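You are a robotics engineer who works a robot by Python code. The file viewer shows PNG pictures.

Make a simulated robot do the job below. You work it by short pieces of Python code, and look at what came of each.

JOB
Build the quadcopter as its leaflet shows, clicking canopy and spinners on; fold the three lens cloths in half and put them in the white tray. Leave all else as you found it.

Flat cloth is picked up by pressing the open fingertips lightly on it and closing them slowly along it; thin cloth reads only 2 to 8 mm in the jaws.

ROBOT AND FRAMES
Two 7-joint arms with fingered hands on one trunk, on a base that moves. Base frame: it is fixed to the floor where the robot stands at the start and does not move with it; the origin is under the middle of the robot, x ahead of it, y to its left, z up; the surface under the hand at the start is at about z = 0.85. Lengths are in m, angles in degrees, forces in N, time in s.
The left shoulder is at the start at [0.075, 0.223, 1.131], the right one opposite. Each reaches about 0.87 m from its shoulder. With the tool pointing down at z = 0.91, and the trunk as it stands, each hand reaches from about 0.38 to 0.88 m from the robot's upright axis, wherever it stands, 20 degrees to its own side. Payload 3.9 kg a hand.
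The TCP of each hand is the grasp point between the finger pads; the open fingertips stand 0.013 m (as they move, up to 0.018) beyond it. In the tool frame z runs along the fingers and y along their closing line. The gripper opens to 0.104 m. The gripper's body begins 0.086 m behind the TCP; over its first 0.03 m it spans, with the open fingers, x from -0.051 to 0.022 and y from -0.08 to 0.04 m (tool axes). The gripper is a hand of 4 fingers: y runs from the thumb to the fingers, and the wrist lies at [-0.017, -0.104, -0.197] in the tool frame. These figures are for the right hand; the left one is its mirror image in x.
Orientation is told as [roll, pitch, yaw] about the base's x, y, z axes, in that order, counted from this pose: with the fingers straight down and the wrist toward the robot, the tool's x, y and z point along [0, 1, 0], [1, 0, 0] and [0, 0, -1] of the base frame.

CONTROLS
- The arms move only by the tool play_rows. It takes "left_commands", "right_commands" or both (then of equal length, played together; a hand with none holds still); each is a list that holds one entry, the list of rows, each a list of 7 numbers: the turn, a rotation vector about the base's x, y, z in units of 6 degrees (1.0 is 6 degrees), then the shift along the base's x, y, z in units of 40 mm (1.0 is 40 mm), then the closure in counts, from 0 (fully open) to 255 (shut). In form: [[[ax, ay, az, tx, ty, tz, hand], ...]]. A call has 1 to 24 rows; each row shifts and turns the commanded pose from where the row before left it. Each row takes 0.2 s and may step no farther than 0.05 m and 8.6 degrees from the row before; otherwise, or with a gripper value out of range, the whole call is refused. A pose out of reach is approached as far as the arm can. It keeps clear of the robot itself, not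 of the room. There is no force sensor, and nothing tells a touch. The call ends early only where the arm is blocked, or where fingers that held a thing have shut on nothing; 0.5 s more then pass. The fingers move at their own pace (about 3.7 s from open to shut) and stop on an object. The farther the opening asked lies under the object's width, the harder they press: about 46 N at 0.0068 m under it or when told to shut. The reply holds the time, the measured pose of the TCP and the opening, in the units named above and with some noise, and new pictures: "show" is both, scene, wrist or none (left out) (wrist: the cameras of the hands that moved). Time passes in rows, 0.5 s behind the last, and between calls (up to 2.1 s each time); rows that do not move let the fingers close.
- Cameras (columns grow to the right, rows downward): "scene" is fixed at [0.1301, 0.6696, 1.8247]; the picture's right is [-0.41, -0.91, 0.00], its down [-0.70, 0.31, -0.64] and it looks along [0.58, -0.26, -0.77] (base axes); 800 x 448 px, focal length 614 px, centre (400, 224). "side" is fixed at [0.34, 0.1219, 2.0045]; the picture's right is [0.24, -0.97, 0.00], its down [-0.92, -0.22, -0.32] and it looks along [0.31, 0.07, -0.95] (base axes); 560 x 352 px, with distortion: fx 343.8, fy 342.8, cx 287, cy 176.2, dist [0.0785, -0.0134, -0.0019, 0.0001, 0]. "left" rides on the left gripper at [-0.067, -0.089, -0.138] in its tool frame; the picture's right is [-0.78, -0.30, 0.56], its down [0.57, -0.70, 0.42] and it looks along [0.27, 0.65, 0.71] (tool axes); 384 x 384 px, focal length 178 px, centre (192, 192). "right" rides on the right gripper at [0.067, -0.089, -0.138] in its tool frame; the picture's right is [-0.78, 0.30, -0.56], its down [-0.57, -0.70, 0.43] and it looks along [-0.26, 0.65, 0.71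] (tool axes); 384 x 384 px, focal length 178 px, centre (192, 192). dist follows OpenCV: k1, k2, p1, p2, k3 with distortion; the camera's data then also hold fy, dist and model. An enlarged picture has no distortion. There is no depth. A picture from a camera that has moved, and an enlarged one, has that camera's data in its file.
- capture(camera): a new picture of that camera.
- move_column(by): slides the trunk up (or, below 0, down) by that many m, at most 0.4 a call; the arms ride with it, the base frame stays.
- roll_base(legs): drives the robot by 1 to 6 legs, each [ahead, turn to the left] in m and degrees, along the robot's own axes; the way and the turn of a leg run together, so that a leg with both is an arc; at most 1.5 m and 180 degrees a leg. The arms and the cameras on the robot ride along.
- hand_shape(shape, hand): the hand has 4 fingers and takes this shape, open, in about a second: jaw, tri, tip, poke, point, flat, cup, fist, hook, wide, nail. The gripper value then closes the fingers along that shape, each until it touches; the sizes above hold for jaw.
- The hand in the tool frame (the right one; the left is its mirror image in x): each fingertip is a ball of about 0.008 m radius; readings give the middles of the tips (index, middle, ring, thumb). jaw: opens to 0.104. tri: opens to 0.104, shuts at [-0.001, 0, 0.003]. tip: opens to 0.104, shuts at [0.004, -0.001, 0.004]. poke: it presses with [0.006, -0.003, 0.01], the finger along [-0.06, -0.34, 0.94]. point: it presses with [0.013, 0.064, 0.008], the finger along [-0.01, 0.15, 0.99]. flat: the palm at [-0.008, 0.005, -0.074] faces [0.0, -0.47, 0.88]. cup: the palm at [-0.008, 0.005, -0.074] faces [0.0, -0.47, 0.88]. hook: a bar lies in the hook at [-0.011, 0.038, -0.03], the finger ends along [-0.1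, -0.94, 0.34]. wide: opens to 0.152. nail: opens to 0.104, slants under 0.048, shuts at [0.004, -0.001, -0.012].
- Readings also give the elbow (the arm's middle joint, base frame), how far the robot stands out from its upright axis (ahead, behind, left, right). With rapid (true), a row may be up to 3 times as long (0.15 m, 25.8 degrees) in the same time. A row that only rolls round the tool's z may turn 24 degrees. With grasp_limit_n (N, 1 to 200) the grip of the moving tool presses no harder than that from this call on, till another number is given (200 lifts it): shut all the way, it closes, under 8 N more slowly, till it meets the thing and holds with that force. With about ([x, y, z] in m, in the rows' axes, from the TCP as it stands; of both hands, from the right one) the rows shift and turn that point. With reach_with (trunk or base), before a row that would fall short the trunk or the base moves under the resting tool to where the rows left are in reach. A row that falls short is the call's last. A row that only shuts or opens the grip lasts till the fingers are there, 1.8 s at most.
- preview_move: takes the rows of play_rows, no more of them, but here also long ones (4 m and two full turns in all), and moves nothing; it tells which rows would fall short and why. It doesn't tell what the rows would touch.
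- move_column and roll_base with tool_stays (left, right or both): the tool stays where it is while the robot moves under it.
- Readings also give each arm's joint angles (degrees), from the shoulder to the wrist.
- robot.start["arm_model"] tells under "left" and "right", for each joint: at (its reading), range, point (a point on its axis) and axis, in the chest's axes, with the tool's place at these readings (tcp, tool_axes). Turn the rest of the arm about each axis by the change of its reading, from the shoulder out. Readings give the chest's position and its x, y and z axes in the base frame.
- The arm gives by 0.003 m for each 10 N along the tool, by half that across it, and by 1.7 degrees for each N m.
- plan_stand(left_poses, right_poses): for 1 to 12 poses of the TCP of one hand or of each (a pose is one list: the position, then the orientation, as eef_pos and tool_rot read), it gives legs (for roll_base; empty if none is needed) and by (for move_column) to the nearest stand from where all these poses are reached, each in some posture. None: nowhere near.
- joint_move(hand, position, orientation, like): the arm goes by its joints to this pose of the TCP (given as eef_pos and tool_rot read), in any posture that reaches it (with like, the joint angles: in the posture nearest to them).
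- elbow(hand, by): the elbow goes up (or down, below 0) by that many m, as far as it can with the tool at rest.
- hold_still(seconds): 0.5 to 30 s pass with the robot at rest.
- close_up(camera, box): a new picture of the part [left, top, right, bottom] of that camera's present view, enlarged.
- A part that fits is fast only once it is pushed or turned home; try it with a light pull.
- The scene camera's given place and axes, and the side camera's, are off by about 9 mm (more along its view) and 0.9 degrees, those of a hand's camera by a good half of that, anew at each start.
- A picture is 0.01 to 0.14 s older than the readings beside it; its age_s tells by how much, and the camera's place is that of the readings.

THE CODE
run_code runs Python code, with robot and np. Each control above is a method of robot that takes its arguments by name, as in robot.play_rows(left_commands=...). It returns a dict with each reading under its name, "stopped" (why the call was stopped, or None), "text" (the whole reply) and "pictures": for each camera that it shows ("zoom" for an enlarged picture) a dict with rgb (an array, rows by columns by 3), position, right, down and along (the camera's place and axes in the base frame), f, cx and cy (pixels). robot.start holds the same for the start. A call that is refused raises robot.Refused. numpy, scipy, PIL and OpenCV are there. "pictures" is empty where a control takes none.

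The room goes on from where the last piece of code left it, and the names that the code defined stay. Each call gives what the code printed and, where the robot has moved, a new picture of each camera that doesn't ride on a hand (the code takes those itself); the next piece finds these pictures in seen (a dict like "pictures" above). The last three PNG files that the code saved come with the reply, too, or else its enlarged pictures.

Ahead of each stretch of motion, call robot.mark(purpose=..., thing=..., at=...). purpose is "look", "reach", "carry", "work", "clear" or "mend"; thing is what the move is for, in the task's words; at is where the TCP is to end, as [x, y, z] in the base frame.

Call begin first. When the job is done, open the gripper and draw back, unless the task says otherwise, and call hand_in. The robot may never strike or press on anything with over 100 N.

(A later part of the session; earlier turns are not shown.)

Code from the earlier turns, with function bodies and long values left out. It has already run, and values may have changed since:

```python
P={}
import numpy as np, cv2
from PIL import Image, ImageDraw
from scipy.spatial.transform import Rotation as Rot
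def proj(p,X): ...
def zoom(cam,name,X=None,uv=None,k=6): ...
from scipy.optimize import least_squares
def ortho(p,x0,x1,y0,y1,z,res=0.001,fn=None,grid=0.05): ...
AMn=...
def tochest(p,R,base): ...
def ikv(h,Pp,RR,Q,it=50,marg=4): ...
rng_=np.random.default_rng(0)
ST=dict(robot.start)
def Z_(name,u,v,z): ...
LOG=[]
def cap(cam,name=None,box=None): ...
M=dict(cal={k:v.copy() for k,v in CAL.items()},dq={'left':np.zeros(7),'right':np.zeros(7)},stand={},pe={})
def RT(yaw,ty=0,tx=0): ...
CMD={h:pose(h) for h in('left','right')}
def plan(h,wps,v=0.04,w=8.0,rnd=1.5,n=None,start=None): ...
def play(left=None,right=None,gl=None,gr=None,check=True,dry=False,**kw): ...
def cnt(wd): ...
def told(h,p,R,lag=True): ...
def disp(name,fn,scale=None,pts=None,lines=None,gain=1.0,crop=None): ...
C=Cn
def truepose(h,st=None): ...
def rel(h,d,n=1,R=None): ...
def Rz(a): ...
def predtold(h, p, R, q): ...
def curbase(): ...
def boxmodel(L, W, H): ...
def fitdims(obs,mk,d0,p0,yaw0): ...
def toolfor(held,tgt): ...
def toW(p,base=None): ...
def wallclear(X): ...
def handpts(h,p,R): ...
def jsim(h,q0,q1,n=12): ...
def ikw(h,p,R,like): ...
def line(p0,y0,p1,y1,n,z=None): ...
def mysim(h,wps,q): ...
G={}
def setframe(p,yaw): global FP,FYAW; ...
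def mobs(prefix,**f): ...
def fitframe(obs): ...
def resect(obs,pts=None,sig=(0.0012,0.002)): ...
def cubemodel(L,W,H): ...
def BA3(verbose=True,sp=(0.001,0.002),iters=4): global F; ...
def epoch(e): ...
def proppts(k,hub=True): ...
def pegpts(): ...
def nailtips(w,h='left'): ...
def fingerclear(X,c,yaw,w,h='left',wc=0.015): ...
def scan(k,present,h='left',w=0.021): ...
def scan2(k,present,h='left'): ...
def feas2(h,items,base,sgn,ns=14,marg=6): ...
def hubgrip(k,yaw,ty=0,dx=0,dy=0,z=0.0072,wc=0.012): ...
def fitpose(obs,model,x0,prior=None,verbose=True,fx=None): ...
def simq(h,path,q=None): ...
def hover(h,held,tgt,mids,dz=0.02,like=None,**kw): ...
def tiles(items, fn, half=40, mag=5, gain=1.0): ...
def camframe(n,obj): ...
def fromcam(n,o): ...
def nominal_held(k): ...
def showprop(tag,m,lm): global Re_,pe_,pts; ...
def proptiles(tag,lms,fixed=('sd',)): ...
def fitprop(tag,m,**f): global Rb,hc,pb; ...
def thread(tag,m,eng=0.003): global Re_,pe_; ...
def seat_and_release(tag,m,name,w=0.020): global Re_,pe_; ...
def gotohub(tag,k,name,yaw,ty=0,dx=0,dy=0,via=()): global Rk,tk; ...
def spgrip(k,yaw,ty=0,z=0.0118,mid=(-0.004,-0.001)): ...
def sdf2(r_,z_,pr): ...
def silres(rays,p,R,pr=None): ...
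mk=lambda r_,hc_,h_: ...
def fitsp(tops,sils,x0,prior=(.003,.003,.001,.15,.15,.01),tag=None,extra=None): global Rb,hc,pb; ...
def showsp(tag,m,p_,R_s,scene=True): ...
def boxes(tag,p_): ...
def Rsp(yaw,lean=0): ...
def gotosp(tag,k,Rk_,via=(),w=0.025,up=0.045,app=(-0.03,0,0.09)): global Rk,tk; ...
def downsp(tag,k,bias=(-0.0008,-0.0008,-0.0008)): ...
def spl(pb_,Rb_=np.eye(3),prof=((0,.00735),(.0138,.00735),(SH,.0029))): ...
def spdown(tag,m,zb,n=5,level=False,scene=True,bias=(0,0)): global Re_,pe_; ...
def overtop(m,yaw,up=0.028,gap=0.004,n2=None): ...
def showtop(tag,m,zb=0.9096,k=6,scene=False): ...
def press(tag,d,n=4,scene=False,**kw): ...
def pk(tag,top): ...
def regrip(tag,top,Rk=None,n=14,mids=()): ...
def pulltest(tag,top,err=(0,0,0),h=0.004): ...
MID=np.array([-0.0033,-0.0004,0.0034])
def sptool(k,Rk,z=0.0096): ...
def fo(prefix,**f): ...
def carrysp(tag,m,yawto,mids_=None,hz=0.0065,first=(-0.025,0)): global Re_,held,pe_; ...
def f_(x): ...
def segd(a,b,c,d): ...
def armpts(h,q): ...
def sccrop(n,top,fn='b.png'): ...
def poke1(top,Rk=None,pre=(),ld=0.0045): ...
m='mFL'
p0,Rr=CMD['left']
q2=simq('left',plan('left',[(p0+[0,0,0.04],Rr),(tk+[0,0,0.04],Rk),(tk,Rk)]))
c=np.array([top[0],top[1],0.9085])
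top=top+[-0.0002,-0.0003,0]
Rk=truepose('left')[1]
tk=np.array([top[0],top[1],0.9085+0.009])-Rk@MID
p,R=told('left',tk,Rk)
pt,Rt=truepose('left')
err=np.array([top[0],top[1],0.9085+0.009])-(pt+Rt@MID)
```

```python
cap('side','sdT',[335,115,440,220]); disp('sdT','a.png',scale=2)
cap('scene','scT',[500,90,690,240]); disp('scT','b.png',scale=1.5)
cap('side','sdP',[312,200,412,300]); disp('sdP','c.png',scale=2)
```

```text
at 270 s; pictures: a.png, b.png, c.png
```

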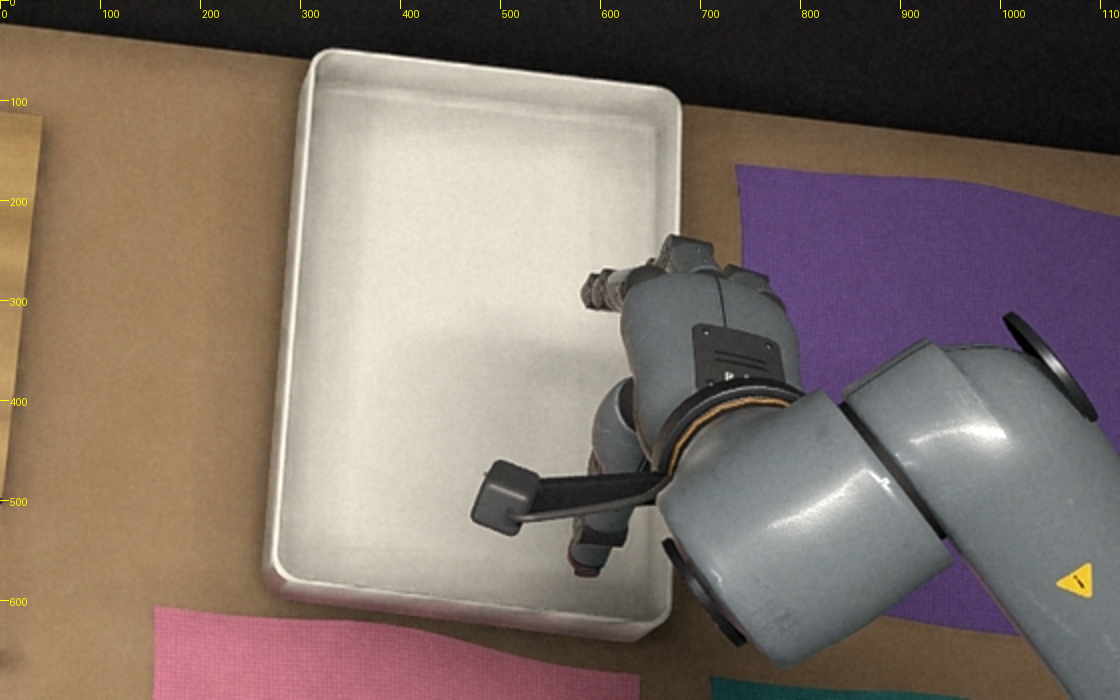

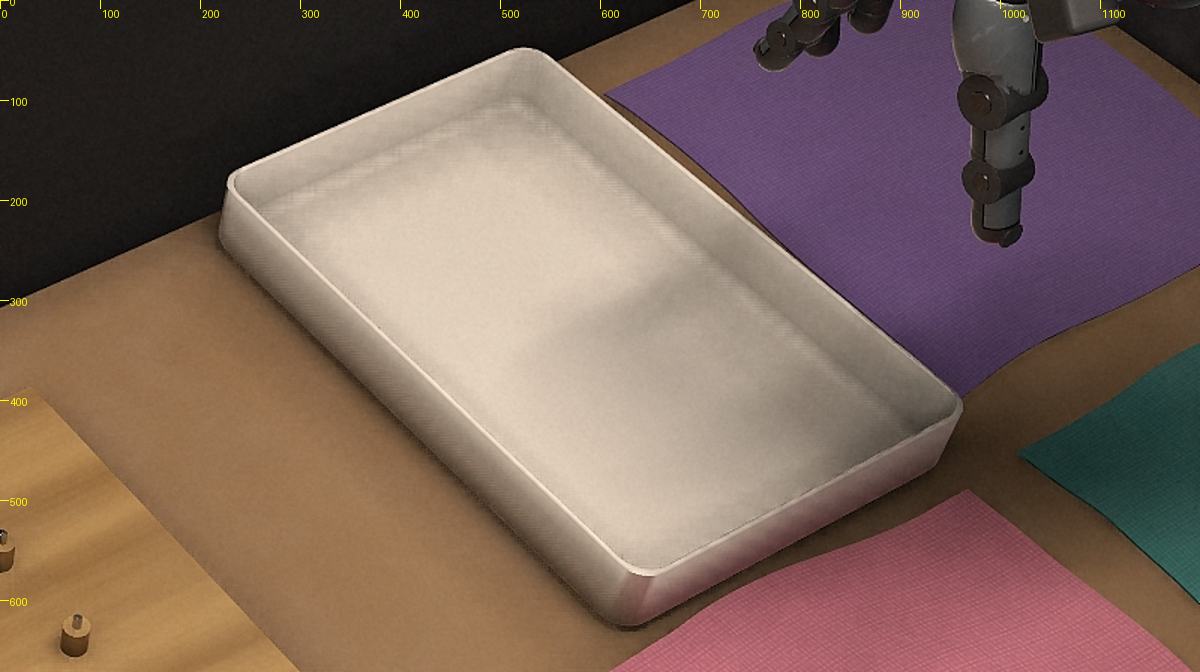

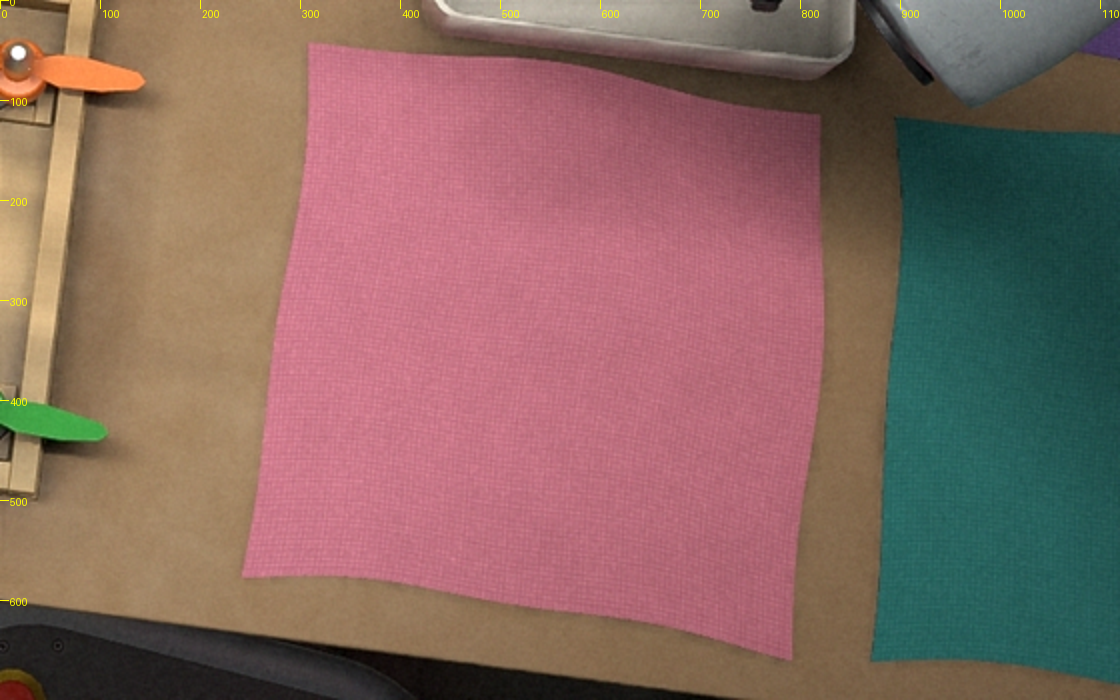

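```python
E={'far':[('sdT',345,49),('sdT',655,85),('scT',250,166),('scT',505,51)],'left':[('sdT',311,80),('sdT',274,560),('scT',234,193),('scT',622,567)],'near':[('sdT',300,581),('sdT',630,622),('scT',662,573),('scT',950,415)],'right':[('sdT',679,110),('sdT',678,225),('scT',548,58),('scT',955,394)]}
def f_(x):
    c=x[:2]; th=x[2]; u=np.array([np.cos(th),np.sin(th)]); v=np.array([-u[1],u[0]]); out=[]
    for k,L in E.items():
        for n,a,b in L:
            X=Z_(n,a,b,x[5])[:2]-c; out.append({'far':X@u-x[3]/2,'near':X@u+x[3]/2,'left':X@v-x[4]/2,'right':X@v+x[4]/2}[k]*1000)
    return out
s=least_squares(f_,[0.83,-0.083,0.1,0.3,0.2,0.89]); print(s.x,np.degrees(s.x[2]),np.round(s.fun,1))
TC=s.x[:2].copy(); TH=np.degrees(s.x[2]); TL,TW,TZ=s.x[3:]
U=Rz(TH)[:,0]; V=Rz(TH)[:,1]
def uv(X): X=np.atleast_2d(X); d=X[:,:2]-TC; return np.stack([d@U[:2],d@V[:2]],1)
def W_(u,v,z): return np.array([TC[0],TC[1],z])+u*U+v*V
print('floor corner',uv(Z_('scT',512,103,0.854)),uv(Z_('scT',918,432,0.854)),'outer bottom',uv(Z_('scT',628,629,0.851)),uv(Z_('scT',932,467,0.851)))
def clothmask(im,name):
    h=cv2.cvtColor(im,cv2.COLOR_RGB2HSV); H,S,Vv=[h[...,i].astype(int) for i in range(3)]
    m_={'pink':((H>160)|(H<2))&(S>70)&(Vv>90),'teal':(H>75)&(H<100)&(S>70),'purple':(H>118)&(H<150)&(S>60)}[name]
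    m_=cv2.morphologyEx(m_.astype('uint8'),cv2.MORPH_OPEN,np.ones((3,3))); n,l,st,_=cv2.connectedComponentsWithStats(m_)
    return l==1+st[1:,4].argmax() if n>1 else m_>0
def orthoT(name,u0,u1,v0,v1,z,res=0.001):
    q=C(name); us=np.arange(u1,u0,-res); vs=np.arange(v1,v0,-res); Gd=np.array([TC[0],TC[1],z])+us[:,None,None]*U+vs[None,:,None]*V
    p_=proj(q,Gd).astype('float32')-0.5; return cv2.remap(q['rgb'].astype('uint8'),p_[...,0],p_[...,1],cv2.INTER_CUBIC),us,vs
CL={}
for nm,pic in(('pink','sdP'),('teal','sdCl'),('purple','sdCl')):
    im,us,vs=orthoT(pic,-0.47,0.2,-0.45,0.2,0.853); mk_=clothmask(im,nm); ii,jj=np.nonzero(mk_); print(nm,'u',us[ii].min().round(3),us[ii].max().round(3),'v',vs[jj].min().round(3),vs[jj].max().round(3),'centroid',us[ii].mean().round(4),vs[jj].mean().round(4),'area',len(ii)*1e-6)
    for u_ in np.linspace(us[ii].min()+0.02,us[ii].max()-0.02,6):
        row=mk_[np.abs(us-u_).argmin()]; print('   u %.3f v %.3f..%.3f mid %.4f'%(u_,vs[row].min(),vs[row].max(),(vs[row].min()+vs[row].max())/2))
Image.fromarray(im).save('a.png')
print('walls: back u',uv([0.992,0,0]),uv([1.04,-0.44,0]),' right v',uv([0.5,-0.583+0.0545,0]),uv([1.0,-0.474,0]))
```

```text
[ 0.8291 -0.0808  0.1161  0.2982  0.1978  0.8888] 6.651912766466525 [ 0.3  0.3 -1.1  0.5 -0.2  0.2 -0.9  0.9 -0.3 -0.4 -0.8  1.4  0.3 -0.3 -0.2  0.1]
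floor corner [[ 0.1444 -0.0938]] [[-0.1306 -0.1007]] outer bottom [[-0.1476  0.0925]] [[-0.1481 -0.0928]]
pink u -0.418 -0.157 v -0.099 0.16 centroid -0.2863 0.0298 area 0.061923
   u -0.398 v -0.087..0.159 mid 0.0360
   u -0.354 v -0.090..0.156 mid 0.0330
   u -0.310 v -0.096..0.156 mid 0.0300
   u -0.265 v -0.099..0.152 mid 0.0265
   u -0.221 v -0.096..0.149 mid 0.0265
   u -0.177 v -0.095..0.151 mid 0.0280
teal u -0.418 -0.159 v -0.383 -0.126 centroid -0.29 -0.252 area 0.059517999999999995
   u -0.398 v -0.372..-0.126 mid -0.2490
   u -0.354 v -0.374..-0.129 mid -0.2515
   u -0.310 v -0.380..-0.130 mid -0.2550
   u -0.267 v -0.383..-0.133 mid -0.2580
   u -0.223 v -0.372..-0.137 mid -0.2545
   u -0.179 v -0.337..-0.134 mid -0.2355
purple u -0.07 0.131 v -0.394 -0.144 centroid 0.0644 -0.2817 area 0.027377
   u -0.050 v -0.387..-0.367 mid -0.3770
   u -0.018 v -0.391..-0.347 mid -0.3690
   u 0.014 v -0.393..-0.177 mid -0.2850
   u 0.047 v -0.392..-0.167 mid -0.2795
   u 0.079 v -0.390..-0.147 mid -0.2685
   u 0.111 v -0.389..-0.145 mid -0.2670
walls: back u [[0.1712 0.0614]] [[ 0.1679 -0.3812]]  right v [[-0.3787 -0.4065]] [[ 0.1242 -0.4103]]
at 270 s; pictures: a.png
```

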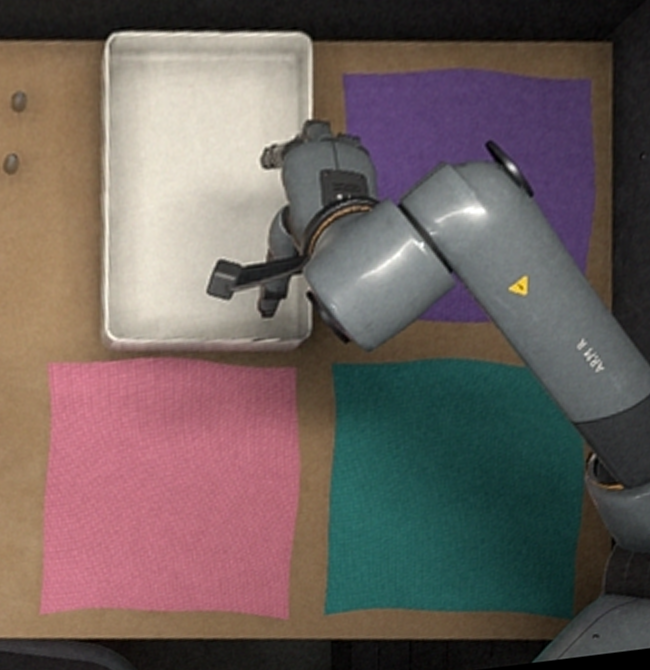

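```python
cap('scene','s200'); cap('side','d200')
disp('s200','a.png'); disp('d200','b.png')
```

```text
at 270 s; pictures: a.png, b.png
```

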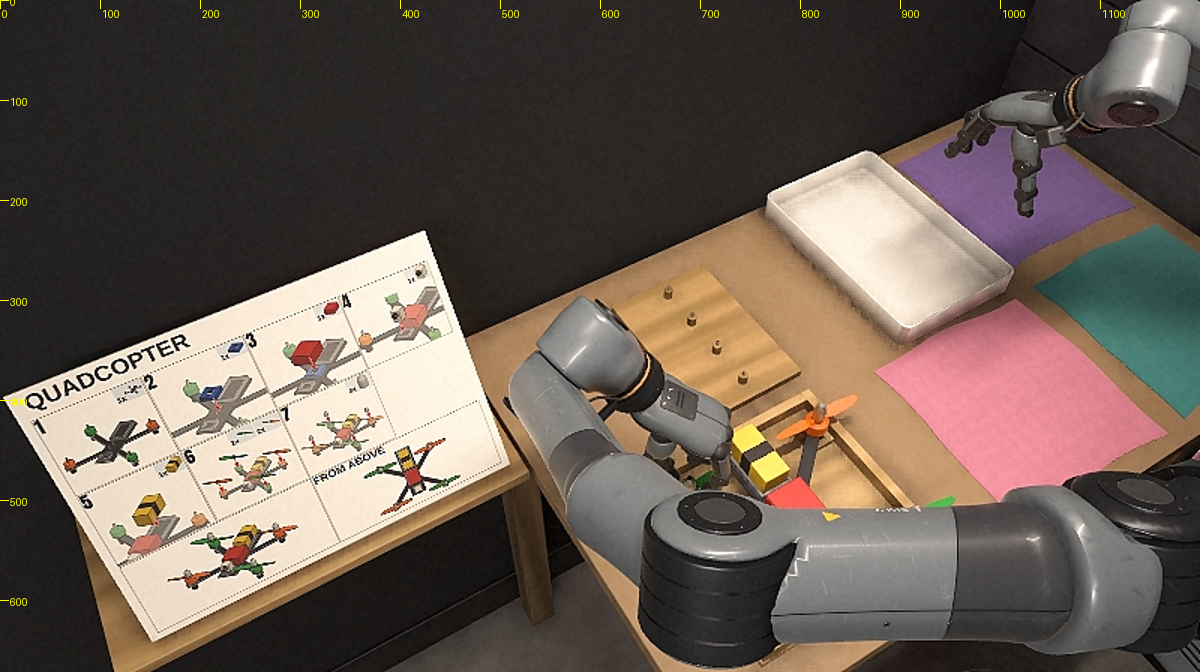

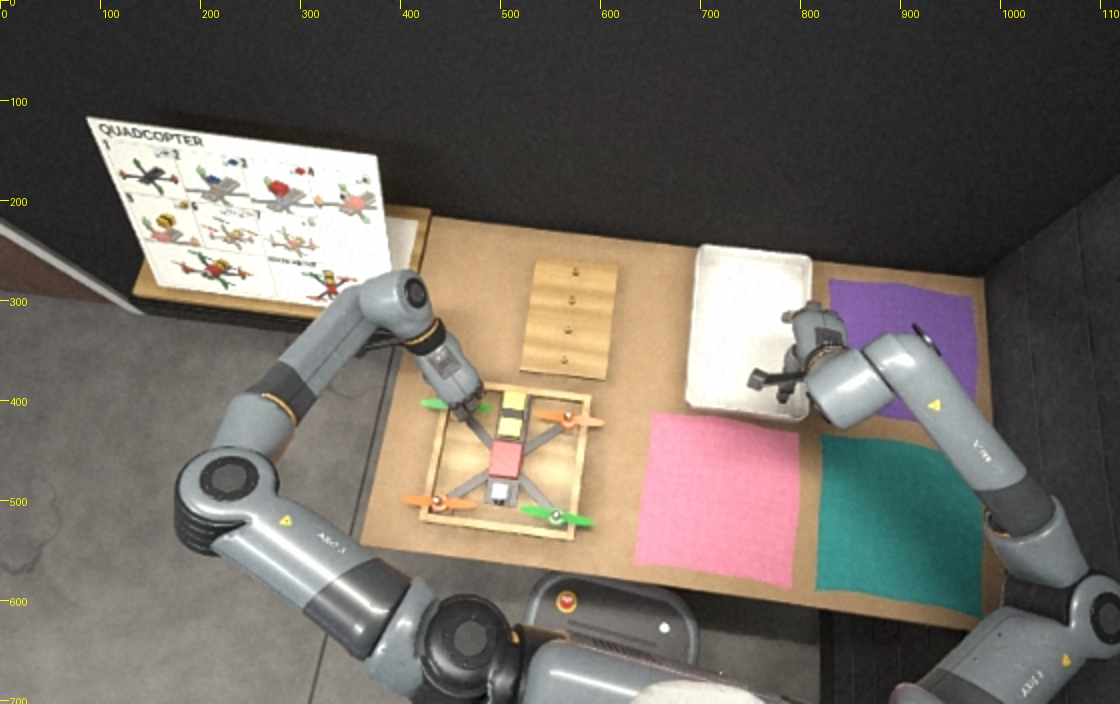

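```python
print({k:ST[k] for k in ST if 'stand' in k or 'chest' in k or 'base' in k})
YW=-90+6.65
def clothposes(h,ty=6,yawoff=0,half=0.095):
    s=1 if h=='left' else -1
    R=RT(YW+yawoff,ty,0)
    d={}
    for n,(u,v) in {'pink':(-0.287,0.030),'teal':(-0.288,-0.254),'purple':(0.004,-0.269)}.items():
        d[n]=(W_(u+s*half,v,0.863),R); d[n+'_up']=(W_(u+s*half,v,1.03),R)
    for n,(v,z) in {'trL_hi':(0.07,1.02),'trR_hi':(-0.07,1.02),'trL_lo':(0.05,0.885),'trR_lo':(-0.05,0.885)}.items():
        d[n]=(W_(s*half,v,z),R)
    return d
def solve_all(h,poses,base,ns=16,marg=6,sgn=1):
    Pp=[];RR=[]
    for p,R in poses:
        a,b=tochest(p,R,base); Pp+=[a]*ns; RR+=[b]*ns
    lo,hi=AMn[h]['rng'].T; n=len(Pp)
    Q0=rng_.uniform(lo,hi,(n,7)); Q0[:,5]=sgn*np.abs(Q0[:,5]); Q0[:,1]=rng_.uniform(20,100,n); Q0[:,0]=rng_.uniform(-20,110,n); Q0[:,2]=rng_.uniform(-130,30,n)
    Q,ok,pts=ikv(h,np.array(Pp),np.array(RR),Q0,it=60,marg=marg)
    Wp=pts@Rz(base[2]).T+[base[0],base[1],base[3]]
    sg=1 if h=='left' else -1
    wc=np.minimum(wallclear(Wp[:,3])-0.075,wallclear(Wp[:,5])-0.05)
    ok&=(np.sign(Q[:,5])==sgn)&(Wp[:,3,2]>0.98)&(sg*pts[:,3,1]>0.10)&(Q[:,1]<125)&(wc>0.015)
    return ok.reshape(-1,ns),Q.reshape(-1,ns,7),Wp.reshape(-1,ns,7,3)
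import time
t0=time.time()
for hd in (-15,-30,-45,-60):
  for by in (0.15,0.05,-0.05,-0.15):
    bx=0.378-0.108*by-0.205
    base=(bx,by,hd,1.20)
    s=''
    for h in('left','right'):
        d=clothposes(h); ok,_,_=solve_all(h,list(d.values()),base,ns=10)
        s+=' '+h[0]+':'+''.join('#' if o.any() else '.' for o in ok)
    print(hd,by,round(bx,3),s)
print(time.time()-t0, list(d))
print({h:(AMn[h]['at'],AMn[h]['pt'].round(3).tolist()) for h in AMn})
```

```text
{'stands out': [0.64, 0.24, 0.57, 0.49], 'chest position': [0.1637, 0.0001, 1.2014], 'chest axes': [[1.0, -0.0013, -0.0002], [0.0013, 1.0, -0.0001], [0.0002, 0.0001, 1.0]]}
-15 0.15 0.157  l:##....#... r:..########
-15 0.05 0.168  l:##.#..#.#. r:##########
-15 -0.05 0.178  l:####..#### r:###.##.#.#
-15 -0.15 0.189  l:####..#### r:....##.#..
-30 0.15 0.157  l:##.#..#.#. r:##########
-30 0.05 0.168  l:####..#### r:######.#.#
-30 -0.05 0.178  l:##.#..#### r:##..##....
-30 -0.15 0.189  l:#.######## r:....##....
-45 0.15 0.157  l:####..#### r:####......
-45 0.05 0.168  l:####..#### r:####......
-45 -0.05 0.178  l:########## r:...#......
-45 -0.15 0.189  l:########## r:..........
-60 0.15 0.157  l:#.##..#### r:####......
-60 0.05 0.168  l:#.##.##### r:..##......
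-60 -0.05 0.178  l:#.######## r:...#......
-60 -0.15 0.189  l:########## r:...#......
2.073490858078003 ['pink', 'pink_up', 'teal', 'teal_up', 'purple', 'purple_up', 'trL_hi', 'trR_hi', 'trL_lo', 'trR_lo']
{'left': (array([ 12.47,  81.9 ,  13.56, 129.76,  75.65, -86.74,  40.7 ]), [[0.07, 0.154, 0.0], [0.074, 0.223, 0.001], [0.082, 0.308, -0.011], [0.128, 0.507, -0.025], [0.216, 0.458, 0.026], [0.396, 0.354, 0.145], [0.429, 0.353, 0.101]]), 'right': (array([  58.24,   56.96,  -36.23,  109.3 , -125.27,   90.22, -128.51]), [[0.07, -0.154, 0.0], [0.087, -0.22, 0.009], [0.144, -0.284, -0.008], [0.298, -0.414, -0.038], [0.377, -0.343, 0.001], [0.452, -0.123, 0.06], [0.485, -0.123, 0.016]])}
at 270 s; pictures: none, as the robot has not moved
```

```python
def solve_all(h,poses,base,ns=16,marg=6,sgn=0,it=70):
    Pp=[];RR=[]
    for p,R in poses:
        a,b=tochest(p,R,base); Pp+=[a]*ns; RR+=[b]*ns
    lo,hi=AMn[h]['rng'].T; n=len(Pp)
    Q0=rng_.uniform(lo,hi,(n,7)); 
    if sgn: Q0[:,5]=sgn*np.abs(Q0[:,5])
    Q0[:,1]=rng_.uniform(0,100,n); Q0[:,0]=rng_.uniform(-20,130,n); Q0[:,2]=rng_.uniform(-130,50,n)
    Q,ok,pts=ikv(h,np.array(Pp),np.array(RR),Q0,it=it,marg=marg)
    Wp=pts@Rz(base[2]).T+[base[0],base[1],base[3]]
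    sg=1 if h=='left' else -1
    wc=np.minimum(wallclear(Wp[:,3])-0.075,wallclear(Wp[:,5])-0.05)
    ok&=(Wp[:,3,2]>0.98)&(sg*pts[:,3,1]>0.10)&(Q[:,1]<125)&(wc>0.015)
    return ok.reshape(-1,ns),Q.reshape(-1,ns,7),Wp.reshape(-1,ns,7,3)
t0=time.time()
for cz in (1.20,1.30):
 for hd in (-20,-30,-40,-50):
  for by in (0.10,0.03,-0.04,-0.11):
    bx=0.378-0.108*by-0.205
    base=(bx,by,hd,cz)
    s=''
    for h in('left','right'):
        d=clothposes(h); ok,Q,_=solve_all(h,list(d.values()),base,ns=40)
        def ch(o,q):
            a=(o&(q[:,5]>0)).any(); b=(o&(q[:,5]<0)).any(); return '#' if a and b else '+' if a else '-' if b else '.'
        s+=' '+h[0]+':'+''.join(ch(o,q) for o,q in zip(ok,Q))
    print(cz,hd,by,round(bx,3),s)
print(time.time()-t0, list(d))
```

```text
1.2 -20 0.1 0.162  l:##.-..#.#. r:++#+######
1.2 -20 0.03 0.17  l:####..#### r:#+-+######
1.2 -20 -0.04 0.177  l:#+##..#### r:+#++##.#.#
1.2 -20 -0.11 0.185  l:#+##..#### r:.-.+#+.#..
1.2 -30 0.1 0.162  l:####..#### r:#+####.#-#
1.2 -30 0.03 0.17  l:#+##..#### r:#+#.##.#.#
1.2 -30 -0.04 0.177  l:#+##..#### r:#+.+##....
1.2 -30 -0.11 0.185  l:#+##.##### r:..++##....
1.2 -40 0.1 0.162  l:#-##..#### r:++##......
1.2 -40 0.03 0.17  l:#+##..#### r:++##.#....
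1.2 -40 -0.04 0.177  l:#+##.##### r:..++.-....
1.2 -40 -0.11 0.185  l:#+######## r:..++......
1.2 -50 0.1 0.162  l:#.##..#### r:####......
1.2 -50 0.03 0.17  l:#+##.##### r:++##......
1.2 -50 -0.04 0.177  l:++#-###### r:...+......
1.2 -50 -0.11 0.185  l:#+######## r:..++......
1.3 -20 0.1 0.162  l:##.-..#... r:##########
1.3 -20 0.03 0.17  l:####..#-#. r:#+####+#.#
1.3 -20 -0.04 0.177  l:####..#### r:###-##.#.#
1.3 -20 -0.11 0.185  l:#+##..#### r:#.####.#..
1.3 -30 0.1 0.162  l:####..###. r:#+##.#.#.#
1.3 -30 0.03 0.17  l:####..#### r:#+####.#..
1.3 -30 -0.04 0.177  l:#+##..#### r:######....
1.3 -30 -0.11 0.185  l:#+##.##### r:#.#--#....
1.3 -40 0.1 0.162  l:####..#### r:#+##......
1.3 -40 0.03 0.17  l:#+##..#### r:#+##.-....
1.3 -40 -0.04 0.177  l:#+##.##### r:#.#-.-....
1.3 -40 -0.11 0.185  l:#+##.##### r:#.##......
1.3 -50 0.1 0.162  l:####..#### r:#+##......
1.3 -50 0.03 0.17  l:#+##..#### r:#+##......
1.3 -50 -0.04 0.177  l:#+##.##### r:#.##......
1.3 -50 -0.11 0.185  l:########## r:..##......
13.852913856506348 ['pink', 'pink_up', 'teal', 'teal_up', 'purple', 'purple_up', 'trL_hi', 'trR_hi', 'trL_lo', 'trR_lo']
at 270 s; pictures: none, as the robot has not moved
```

```python
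cap('left','l200'); cap('right','r200')
disp('l200','a.png',gain=1.5); disp('r200','b.png',gain=1.3)
print(robot.start['text'][:3000])
```

```text
clock: 0.0
left_eef_pos: [0.5007, 0.3356, 1.0787]
left_tool_rot: [-0.3, 0.0, -0.3]
left_grip_width: 0.1037
left_shape: jaw
left_fingertips: [[-0.012, 0.0592, 0.0022], [0.0112, 0.0599, 0.0039], [0.0351, 0.0601, -0.0005], [0.0, -0.06, 0.0014]]
left_joint angles: [12.5, 81.9, 13.6, 129.8, 75.6, -86.7, 40.7]
left_elbow: [0.1279, 0.5071, 1.1049]
right_eef_pos: [0.5561, -0.105, 0.9928]
right_tool_rot: [0.0, 0.1, 0.5]
right_grip_width: 0.1037
right_shape: jaw
right_fingertips: [[0.0119, 0.0595, 0.0028], [-0.011, 0.0597, 0.004], [-0.0351, 0.0596, 0.0001], [-0.0005, -0.0591, 0.0011]]
right_joint angles: [58.2, 57.0, -36.2, 109.3, -125.3, 90.2, -128.5]
right_elbow: [0.2989, -0.4139, 1.092]
trunk travel left (down, up): [-0.583, 0.357]
robot x, y, heading: [0.0005, 0.0004, -0.2]
stands out: [0.64, 0.24, 0.58, 0.49]
chest position: [0.0001, 0.0001, 1.13]
chest axes: [[1.0, 0.0, -0.0002], [0.0, 1.0, -0.0001], [0.0002, 0.0001, 1.0]]
at 270 s; pictures: a.png, b.png
```

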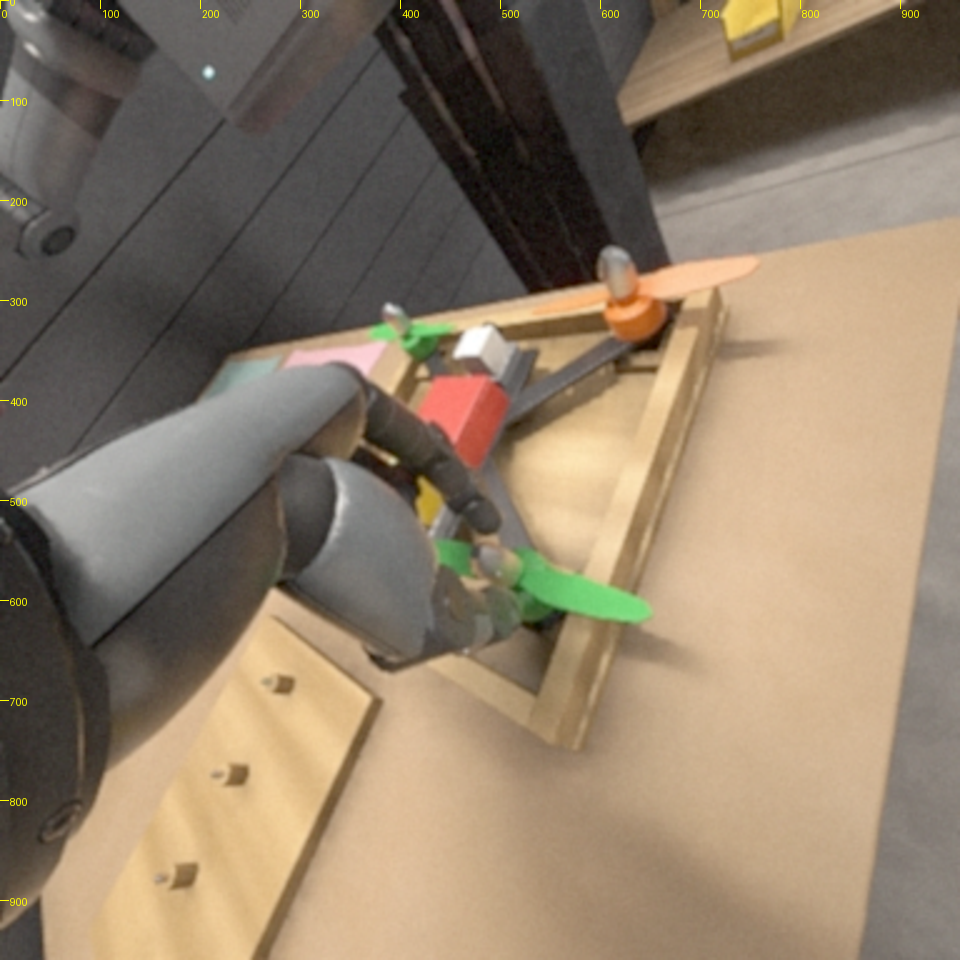

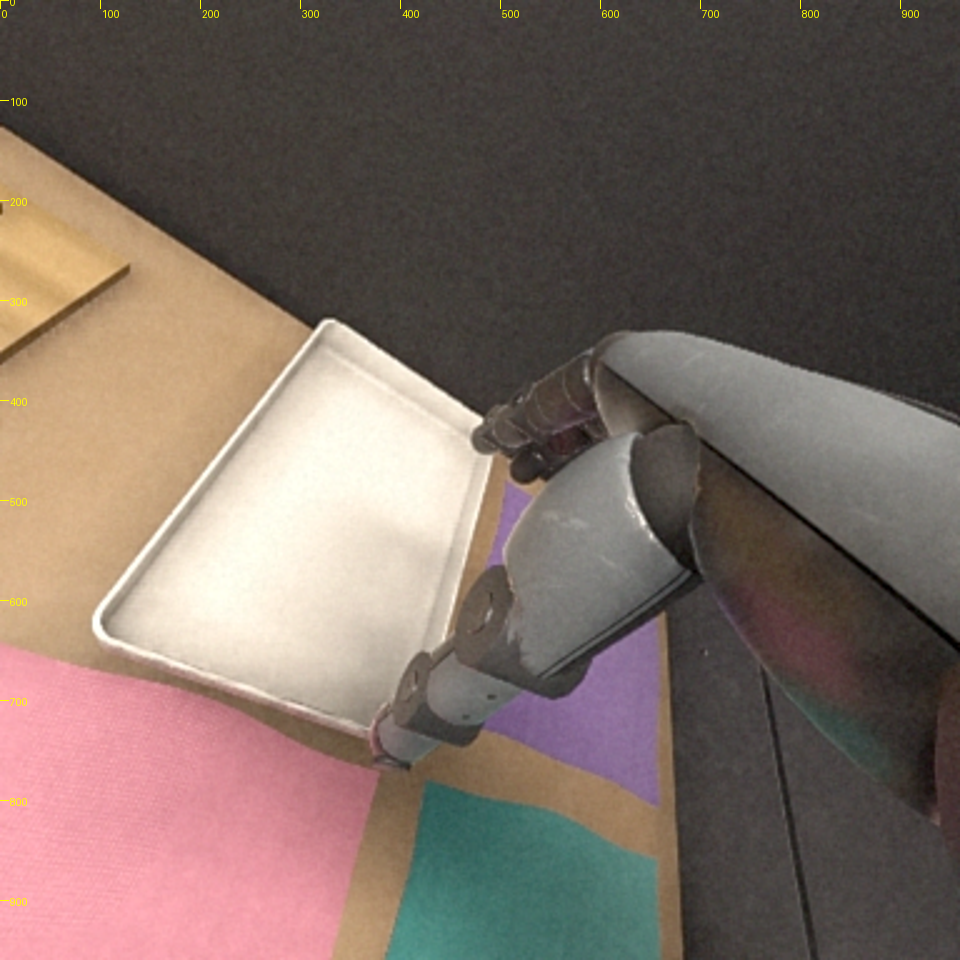

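```python
q=C('l200'); print(q['position'])
def rayof(name,u,v):
    s=P[name]['scale']; q=C(name); d=np.array(q['along'])+np.array(q['right'])*(u/s-q['cx'])/q['f']+np.array(q['down'])*(v/s-q['cy'])/q['f']; return np.array(q['position']),d/np.linalg.norm(d)
for n,pts in {'e1':[(402,98),(528,288)],'e1b':[(378,35),(408,88)],'e2':[(497,20),(560,160),(603,245)],'e3':[(578,10),(625,125),(668,255)],'chest':[(250,135),(385,15),(125,25)]}.items():
    for u,v in pts:
        o,d=rayof('l200',u,v); t=-o[1]/d[1]; print(n,'bearing %.1f'%np.degrees(np.arctan2(d[1],d[0])),'at y=0',(o+t*d).round(3))
cap('left','l201',[100,0,300,150]); disp('l201','a.png',gain=2.2)
```

```text
[0.5792 0.4819 1.0578]
e1 bearing -129.3 at y=0 [ 0.185 -0.     0.974]
e1 bearing -129.6 at y=0 [0.18  0.    0.705]
e1b bearing -130.5 at y=0 [0.168 0.    1.022]
e1b bearing -130.2 at y=0 [0.171 0.    0.975]
e2 bearing -139.9 at y=0 [ 0.008 -0.     0.945]
e2 bearing -139.8 at y=0 [0.009 0.    0.774]
e2 bearing -140.2 at y=0 [0.001 0.    0.619]
e3 bearing -146.2 at y=0 [-0.14   0.     0.874]
e3 bearing -146.8 at y=0 [-0.157  0.     0.709]
e3 bearing -146.7 at y=0 [-0.155  0.     0.454]
chest bearing -115.9 at y=0 [0.345 0.    1.048]
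chest bearing -131.9 at y=0 [0.147 0.    1.028]
chest bearing -114.5 at y=0 [0.36  0.    1.139]
at 270 s; pictures: a.png
```

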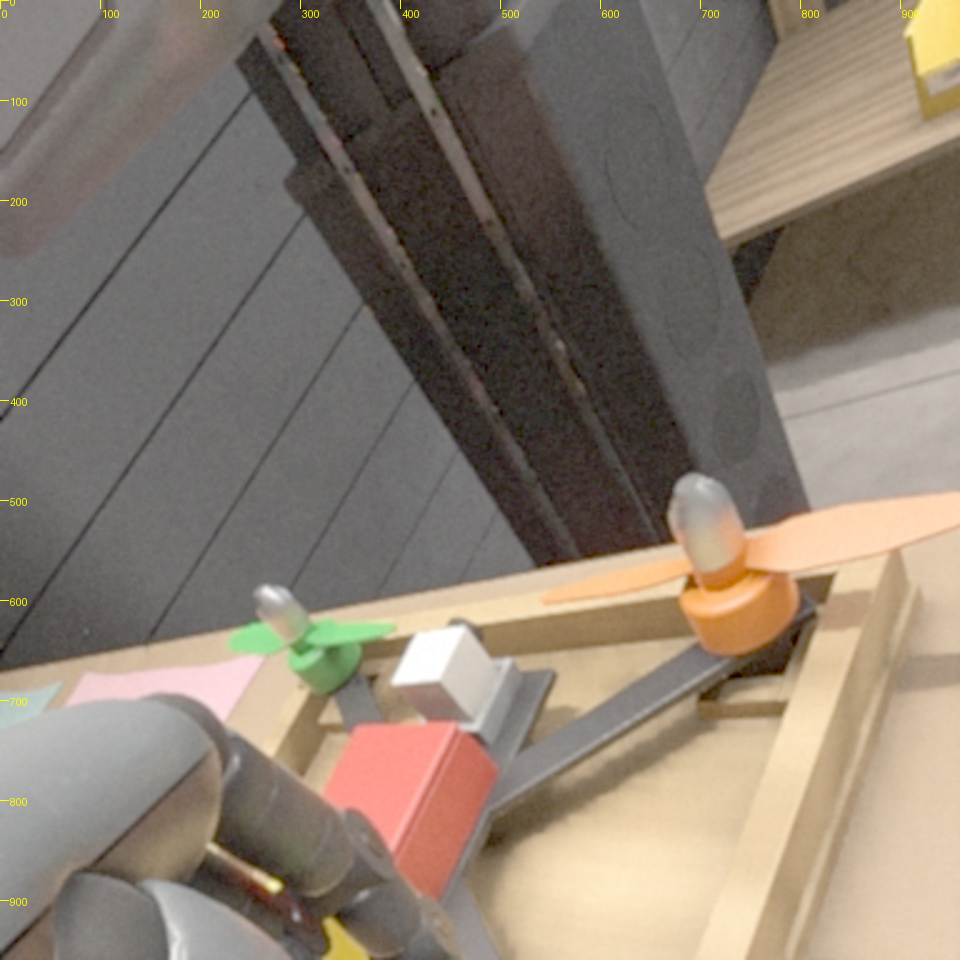

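```python
seen_=set()
for L in LOG:
    sh=L.get('left_shape'); w=L.get('left_grip_width')
    if sh in('tri','jaw','tip'):
        k=(sh,round(w,2))
        if k not in seen_: seen_.add(k); print(sh,w,L['left_fingertips'])
prev=None
for i,L in enumerate(LOG):
    b=L.get('robot x, y, heading')
    if prev is not None and b is not None and abs(b[0]-prev[1][0])+abs(b[1]-prev[1][1])>0.01: print(i,prev,L['clock'],b)
    if b is not None: prev=(L['clock'],b)
print(ST.keys()); print(M['dq'],M['stand'])
```

```text
tri 0.0921 [[-0.0116, 0.0592, 0.0027], [0.0111, 0.054, 0.0039], [0.0297, -0.0067, -0.0544], [0.0005, -0.0595, 0.0017]]
tri 0.0643 [[-0.0108, 0.0387, 0.0042], [0.0107, 0.0392, 0.0043], [0.0297, -0.0067, -0.0544], [0.0008, -0.0401, 0.0028]]
tri 0.0367 [[-0.0088, 0.0261, 0.0041], [0.0115, 0.026, 0.0043], [0.03, -0.0068, -0.0606], [0.0014, -0.0307, 0.0032]]
tri 0.034 [[-0.0087, 0.0238, 0.0032], [0.0118, 0.0234, 0.0018], [0.0305, -0.0047, -0.0652], [-0.0003, -0.0319, 0.0022]]
tip 0.0953 [[-0.0121, 0.0548, 0.0037], [0.0105, -0.0035, -0.0446], [0.0296, -0.007, -0.0543], [-0.0002, -0.0601, 0.0007]]
tip 0.0405 [[-0.009, 0.0261, 0.0045], [0.0118, -0.004, -0.0448], [0.0296, -0.007, -0.0543], [0.0003, -0.0292, 0.0028]]
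tip 0.0346 [[-0.0094, 0.024, 0.0041], [0.0118, -0.004, -0.0448], [0.0296, -0.007, -0.0543], [-0.0001, -0.0261, 0.0031]]
tip 0.017 [[-0.0071, 0.0151, 0.0035], [0.01, -0.003, -0.0523], [0.0306, -0.0071, -0.061], [0.0019, -0.0166, 0.0012]]
tip 0.0481 [[-0.0107, 0.0314, 0.0045], [0.0104, -0.0037, -0.0459], [0.0297, -0.007, -0.0543], [0.0, -0.0329, 0.0032]]
tri 0.0524 [[-0.0101, 0.0345, 0.0041], [0.0111, 0.0343, 0.0045], [0.0297, -0.007, -0.0543], [0.0001, -0.0351, 0.0034]]
tip 0.0921 [[-0.0118, 0.0574, 0.0032], [0.0116, -0.0041, -0.0454], [0.0297, -0.0075, -0.0534], [0.0004, -0.0595, 0.002]]
tip 0.0095 [[-0.0073, 0.0108, 0.0042], [0.011, -0.0032, -0.053], [0.0303, -0.0078, -0.0607], [0.0009, -0.0127, 0.0029]]
tip 0.0043 [[-0.0063, -0.0083, -0.0034], [0.0106, -0.0038, -0.0585], [0.03, -0.0041, -0.0646], [0.0045, -0.005, -0.0001]]
2 (2.3, [0.0005, 0.0004, -0.2]) 4.3 [0.1672, 0.0, -0.1]
dict_keys(['stopped', 'text', 'clock', 'left_eef_pos', 'left_tool_rot', 'left_grip_width', 'left_shape', 'left_fingertips', 'left_joint angles', 'left_elbow', 'right_eef_pos', 'right_tool_rot', 'right_grip_width', 'right_shape', 'right_fingertips', 'right_joint angles', 'right_elbow', 'trunk travel left (down, up)', 'robot x, y, heading', 'stands out', 'chest position', 'chest axes', 'pictures', 'arm_model', "left joints allow a turn about the tool's z of"])
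{'left': array([ 0.0076, -0.0142, -0.0059, -0.0077, -0.0155, -0.0127, -0.0016]), 'right': array([-0.0016,  0.0051, -0.0005, -0.0023, -0.0022,  0.0008, -0.0018])} {1: array([-0.0005, -0.0006,  0.    ])}
at 270 s; pictures: none, as the robot has not moved
```

```python
def segdv(a,b,c,d):
    # vectorised segment-segment distance (broadcast)
    u=b-a; v=d-c; w=a-c
    A=(u*u).sum(-1)+1e-12; B=(u*v).sum(-1); Cc=(v*v).sum(-1)+1e-12; D=(u*w).sum(-1); E=(v*w).sum(-1)
    den=A*Cc-B*B; s=np.clip(np.where(den>1e-10,(B*E-Cc*D)/np.maximum(den,1e-10),0),0,1)
    t=np.clip((B*s+E)/Cc,0,1); s=np.clip((B*t-D)/A,0,1)
    return np.linalg.norm(w+s[...,None]*u-t[...,None]*v,axis=-1)
def capsules(h,Wp,p,R):
    # Wp (...,7,3) world joint points; p (...,3), R (...,3,3) -> list of (a,b,r)
    s=1 if h=='right' else -1
    T=lambda x: p+np.einsum('...ij,j->...i',R,np.array(x,float))
    return [(Wp[...,1,:],Wp[...,3,:],0.062),(Wp[...,4,:],Wp[...,5,:],0.05),(Wp[...,3,:],Wp[...,4,:],0.06),(Wp[...,5,:],Wp[...,6,:],0.05),
            (Wp[...,6,:],T([-s*0.012,0.0,-0.07]),0.04),(T([-s*0.005,0,-0.06]),T([0,0,-0.015]),0.03),(T([s*0.066,-0.105,-0.147]),T([s*0.066,-0.09,-0.138]),0.016)]
def wallv(X): return np.minimum((0.992-0.109*X[...,1]-X[...,0]),(X[...,1]+0.583-0.109*X[...,0]))*0.994
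def chestd(X,base):
    Y=(X-[base[0],base[1],base[3]])@Rz(base[2]); lo=np.array([-0.15,-0.13,-0.16]); hi=np.array([0.135,0.13,0.45])
    return np.linalg.norm(np.maximum(0,np.maximum(lo-Y,Y-hi)),axis=-1)
def runpath(h,path,base,Q,marg=2,it=6):
    Qs=[];oks=np.ones(len(Q),bool);Ws=[]
    for p,R in path:
        a,b=tochest(p,R,base); Q,ok,pts=ikv(h,np.tile(a,(len(Q),1)),np.tile(b,(len(Q),1,1)),Q,it=it,marg=marg); oks&=ok
        Qs.append(Q); Ws.append(pts@Rz(base[2]).T+[base[0],base[1],base[3]])
    return np.stack(Qs,1),oks,np.stack(Ws,1)
def interp(keys,n=3):
    out=[keys[0]]
    for (p0,Ra),(p1,Rb) in zip(keys[:-1],keys[1:]):
        rv=Rot.from_matrix(Rb@Ra.T).as_rotvec()
        for s in np.linspace(0,1,n+1)[1:]: out.append((p0+s*(p1-p0),Rot.from_rotvec(s*rv).as_matrix()@Ra))
    return out
def seeds(h,p,R,base,ns=40,marg=4):
    ok,Q,Wp=solve_all(h,[(p,R)],base,ns=ns,marg=marg); Q=Q[0][ok[0]]
    out=[]
    for q in Q:
        if all(np.abs(q-o).max()>10 for o in out): out.append(q)
    return np.array(out)
def armclear(h,Ws,path,base):
    p=np.array([x[0] for x in path])[None]; R=np.array([x[1] for x in path])[None]
    cs=capsules(h,Ws,np.broadcast_to(p,Ws.shape[:2]+(3,)),np.broadcast_to(R,Ws.shape[:2]+(3,3)))
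    w=np.min([np.minimum(wallv(a),wallv(b))-r for a,b,r in cs],0)
    c=np.min([np.min([chestd(a+t*(b-a),base) for t in(0,.5,1)],0)-r for a,b,r in cs[1:]],0)
    z=np.min([np.minimum(a[...,2],b[...,2])-r-0.94 for a,b,r in cs[:4]],0)
    return cs,w,c,z
def pairclear(csL,csR):
    return np.min([segdv(a[:,None],b[:,None],c[None],d[None])-r-s for a,b,r in csL for c,d,s in csR],0)
def cycle(h,name,sweep,yo,ty,half=0.095,lean=12,tyT=None):
    s=1 if h=='left' else -1; u,v={'pink':(-0.287,0.030),'teal':(-0.288,-0.254),'purple':(0.004,-0.269)}[name]
    tyT=ty if tyT is None else tyT
    Rp=RT(YW+yo,ty,0); Rt=RT(YW+yo,tyT,0); Re=RT(YW+yo,tyT,sweep*lean*LS)
    return [(W_(u+s*half,v,0.863),Rp),(W_(u+s*half,v,1.02),Rp),(W_(s*half,-sweep*0.08,1.02),Rt),(W_(s*half,-sweep*0.07,0.96),Rt),(W_(s*half,sweep*0.035,0.885),Re),(W_(s*half,sweep*0.035,0.97),Rt)]
LS=1 if (RT(YW,0,10)[:,2]@V)<0 else -1
print('LS',LS)
def evalbase(base,pathL,pathR,ns=30,verbose=False):
    res={}
    for h,path in(('left',pathL),('right',pathR)):
        Q=seeds(h,*path[0],base,ns)
        if len(Q)==0: return -1,h+' noseed'
        Qs,ok,Ws=runpath(h,path,base,Q)
        if not ok.any(): return -1,h+' nopath'
        Qs,Ws=Qs[ok],Ws[ok]; cs,w,c,z=armclear(h,Ws,path,base)
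        lo,hi=AMn[h]['rng'].T; jm=np.minimum(Qs-lo,hi-Qs).min((1,2))
        res[h]=(Qs,cs,w.min(1),c.min(1),z.min(1),jm,Ws)
    L,Rr=res['left'],res['right']; pc=pairclear(L[1][:6],Rr[1][:6]).min(-1)
    own=lambda r:np.minimum(np.minimum(r[2]+0.02,r[3]),np.minimum(r[4]+0.02,r[5]*0.004))
    sc=np.minimum(np.minimum(own(L)[:,None],own(Rr)[None]),pc); i,j=np.unravel_index(sc.argmax(),sc.shape)
    info='pair %.3f | L wall %.3f chest %.3f z %.3f jm %.0f q %s | R wall %.3f chest %.3f z %.3f jm %.0f q %s'%(pc[i,j],L[2][i],L[3][i],L[4][i],L[5][i],L[0][i,0].round(0).astype(int).tolist(),Rr[2][j],Rr[3][j],Rr[4][j],Rr[5][j],Rr[0][j,0].round(0).astype(int).tolist())
    if verbose: return sc[i,j],info,(L[0][i],L[6][i],Rr[0][j],Rr[6][j])
    return sc[i,j],info
pL=interp(cycle('left','pink',-1,0,6,tyT=12)+cycle('left','teal',1,0,6,tyT=12),3); pR=interp(cycle('right','pink',-1,10,0)+cycle('right','teal',1,10,0),3)
t0=time.time(); out=[]
for cz in(1.20,1.32):
 for hd in(0,-12,-24,-36):
  for bx in(0.165,0.22,0.27):
   for by in(0.08,0.0,-0.08):
    b=(bx,by,hd,cz); s,info=evalbase(b,pL,pR); out.append((s,b,info))
print(time.time()-t0)
for s,b,info in sorted(out,key=lambda x:-x[0])[:14]: print('%.3f'%s,b,info)
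```

```text
LS -1
10.634770393371582
0.026 (0.165, 0.08, -24, 1.2) pair 0.026 | L wall 0.038 chest 0.174 z 0.027 jm 10 q [53, 63, -78, 124, 44, -42, 25] | R wall 0.089 chest 0.062 z 0.026 jm 10 q [108, 22, -113, 118, -101, 82, -13]
0.012 (0.22, 0.08, -24, 1.32) pair 0.051 | L wall 0.038 chest 0.118 z 0.027 jm 9 q [27, 48, -71, 114, 23, -43, 20] | R wall 0.067 chest 0.012 z 0.026 jm 7 q [84, 14, -118, 111, -121, 89, -4]
0.012 (0.22, 0.08, -24, 1.2) pair 0.060 | L wall 0.038 chest 0.145 z 0.027 jm 3 q [29, 52, -59, 131, 34, -59, 18] | R wall 0.057 chest 0.012 z 0.026 jm 4 q [89, 28, -103, 128, -114, 102, -9]
-0.010 (0.22, 0.08, -36, 1.2) pair 0.052 | L wall 0.038 chest 0.117 z -0.030 jm 2 q [2, 47, -17, 124, -131, 66, 168] | R wall 0.065 chest 0.008 z 0.026 jm 2 q [81, 22, -94, 122, -123, 109, -24]
-0.020 (0.22, 0.0, -24, 1.2) pair 0.042 | L wall 0.038 chest 0.136 z -0.013 jm 2 q [16, 65, -35, 124, -118, 52, 168] | R wall -0.018 chest -0.020 z 0.026 jm 2 q [83, 12, -96, 117, -112, 111, -7]
-0.033 (0.27, 0.08, -36, 1.32) pair 0.043 | L wall 0.038 chest 0.081 z 0.027 jm 2 q [-18, 21, -16, 116, -149, 59, 145] | R wall 0.057 chest -0.033 z 0.026 jm 2 q [60, 20, -104, 117, -147, 109, -25]
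-0.034 (0.27, 0.08, -24, 1.32) pair 0.082 | L wall 0.038 chest 0.121 z 0.027 jm 3 q [85, 40, -135, 112, -18, -31, 111] | R wall 0.045 chest -0.034 z 0.026 jm 2 q [58, 27, -106, 121, -144, 110, -15]
-1.000 (0.165, 0.08, 0, 1.2) left nopath
-1.000 (0.165, 0.0, 0, 1.2) left nopath
-1.000 (0.165, -0.08, 0, 1.2) left nopath
-1.000 (0.22, 0.08, 0, 1.2) left nopath
-1.000 (0.22, 0.0, 0, 1.2) left nopath
-1.000 (0.22, -0.08, 0, 1.2) right nopath
-1.000 (0.27, 0.08, 0, 1.2) left nopath
at 270 s; pictures: none, as the robot has not moved
```

```python
CL={'pink':(-0.287,0.030),'teal':(-0.288,-0.254),'purple':(0.004,-0.269)}
def cycle(h,name,sweep,yo,ty,half=0.095,tyT=None,yoT=None,tx0=0,tx1=0):
    s=1 if h=='left' else -1; u,v=CL[name]
    tyT=ty if tyT is None else tyT; yoT=yo if yoT is None else yoT
    Rp=RT(YW+yo,ty,0); Rt=RT(YW+yoT,tyT,tx0); Re=RT(YW+yoT,tyT,tx1)
    return [(W_(u+s*half,v,0.863),Rp),(W_(u+s*half,v,1.01),Rp),(W_(s*half,-sweep*0.08,1.02),Rt),(W_(s*half,-sweep*0.07,0.96),Rt),(W_(s*half,sweep*0.03,0.885),Re),(W_(s*half,sweep*0.03,0.97),Re)]
print((RT(YW,0,10)@[0,-.104,-.197])@V,(RT(YW,0,0)@[0,-.104,-.197])@V)
def evalarm(h,base,path,ns=40):
    Q=seeds(h,*path[0],base,ns)
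    if len(Q)==0: return None
    Qs,ok,Ws=runpath(h,path,base,Q)
    if not ok.any(): return None
    Qs,Ws=Qs[ok],Ws[ok]; cs,w,c,z=armclear(h,Ws,path,base); lo,hi=AMn[h]['rng'].T; jm=np.minimum(Qs-lo,hi-Qs).min((1,2))
    sc=np.minimum(np.minimum(w.min(1),c.min(1)),np.minimum(z.min(1)+0.03,jm*0.004)); i=sc.argmax()
    return sc[i],'wall %.3f chest %.3f z %.3f jm %.0f q %s'%(w[i].min(),c[i].min(),z[i].min(),jm[i],Qs[i,0].round(0).astype(int).tolist()),Qs[i],Ws[i]
for bxy in((0.167,0),(0.21,-0.005)):
 for cz in(1.2,1.3,1.4):
  for hd in(-10,-20,-30):
    b=(*bxy,hd,cz); s=''
    for name,sw in(('pink',-1),('teal',1)):
        for h,kw in(('left',dict(yo=0,ty=6,tyT=15,yoT=8,tx0=0,tx1=-10 if sw>0 else 12)),('right',dict(yo=12,ty=0,yoT=15,tx0=12,tx1=0 if sw>0 else 12))):
            r=evalarm(h,b,interp(cycle(h,name,sw,**kw),4)); s+=' %s-%s %s'%(name,h[0],'  --  ' if r is None else '%.3f'%r[0])
    print(b,s)
```

```text
0.06821131527487374 0.1039999999420462
(0.167, 0, -10, 1.2)  pink-l   --   pink-r 0.042 teal-l 0.042 teal-r   --  
(0.167, 0, -20, 1.2)  pink-l 0.026 pink-r 0.032 teal-l 0.042 teal-r 0.008
(0.167, 0, -30, 1.2)  pink-l 0.023 pink-r 0.008 teal-l 0.042 teal-r 0.008
(0.167, 0, -10, 1.3)  pink-l   --   pink-r 0.042 teal-l   --   teal-r 0.008
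(0.167, 0, -20, 1.3)  pink-l 0.040 pink-r 0.032 teal-l 0.042 teal-r 0.008
(0.167, 0, -30, 1.3)  pink-l 0.040 pink-r   --   teal-l 0.042 teal-r   --  
(0.167, 0, -10, 1.4)  pink-l   --   pink-r 0.048 teal-l   --   teal-r 0.024
(0.167, 0, -20, 1.4)  pink-l   --   pink-r 0.008 teal-l   --   teal-r   --  
(0.167, 0, -30, 1.4)  pink-l 0.040 pink-r   --   teal-l 0.042 teal-r   --  
(0.21, -0.005, -10, 1.2)  pink-l 0.025 pink-r -0.002 teal-l 0.042 teal-r   --  
(0.21, -0.005, -20, 1.2)  pink-l 0.011 pink-r -0.011 teal-l 0.042 teal-r 0.008
(0.21, -0.005, -30, 1.2)  pink-l 0.008 pink-r -0.025 teal-l 0.042 teal-r 0.008
(0.21, -0.005, -10, 1.3)  pink-l 0.040 pink-r -0.002 teal-l 0.042 teal-r   --  
(0.21, -0.005, -20, 1.3)  pink-l 0.040 pink-r -0.011 teal-l 0.042 teal-r 0.008
(0.21, -0.005, -30, 1.3)  pink-l 0.040 pink-r -0.025 teal-l 0.042 teal-r 0.008
(0.21, -0.005, -10, 1.4)  pink-l   --   pink-r 0.009 teal-l   --   teal-r 0.025
(0.21, -0.005, -20, 1.4)  pink-l 0.040 pink-r 0.002 teal-l 0.042 teal-r 0.010
(0.21, -0.005, -30, 1.4)  pink-l 0.040 pink-r -0.008 teal-l 0.042 teal-r   --
at 270 s; pictures: none, as the robot has not moved
```

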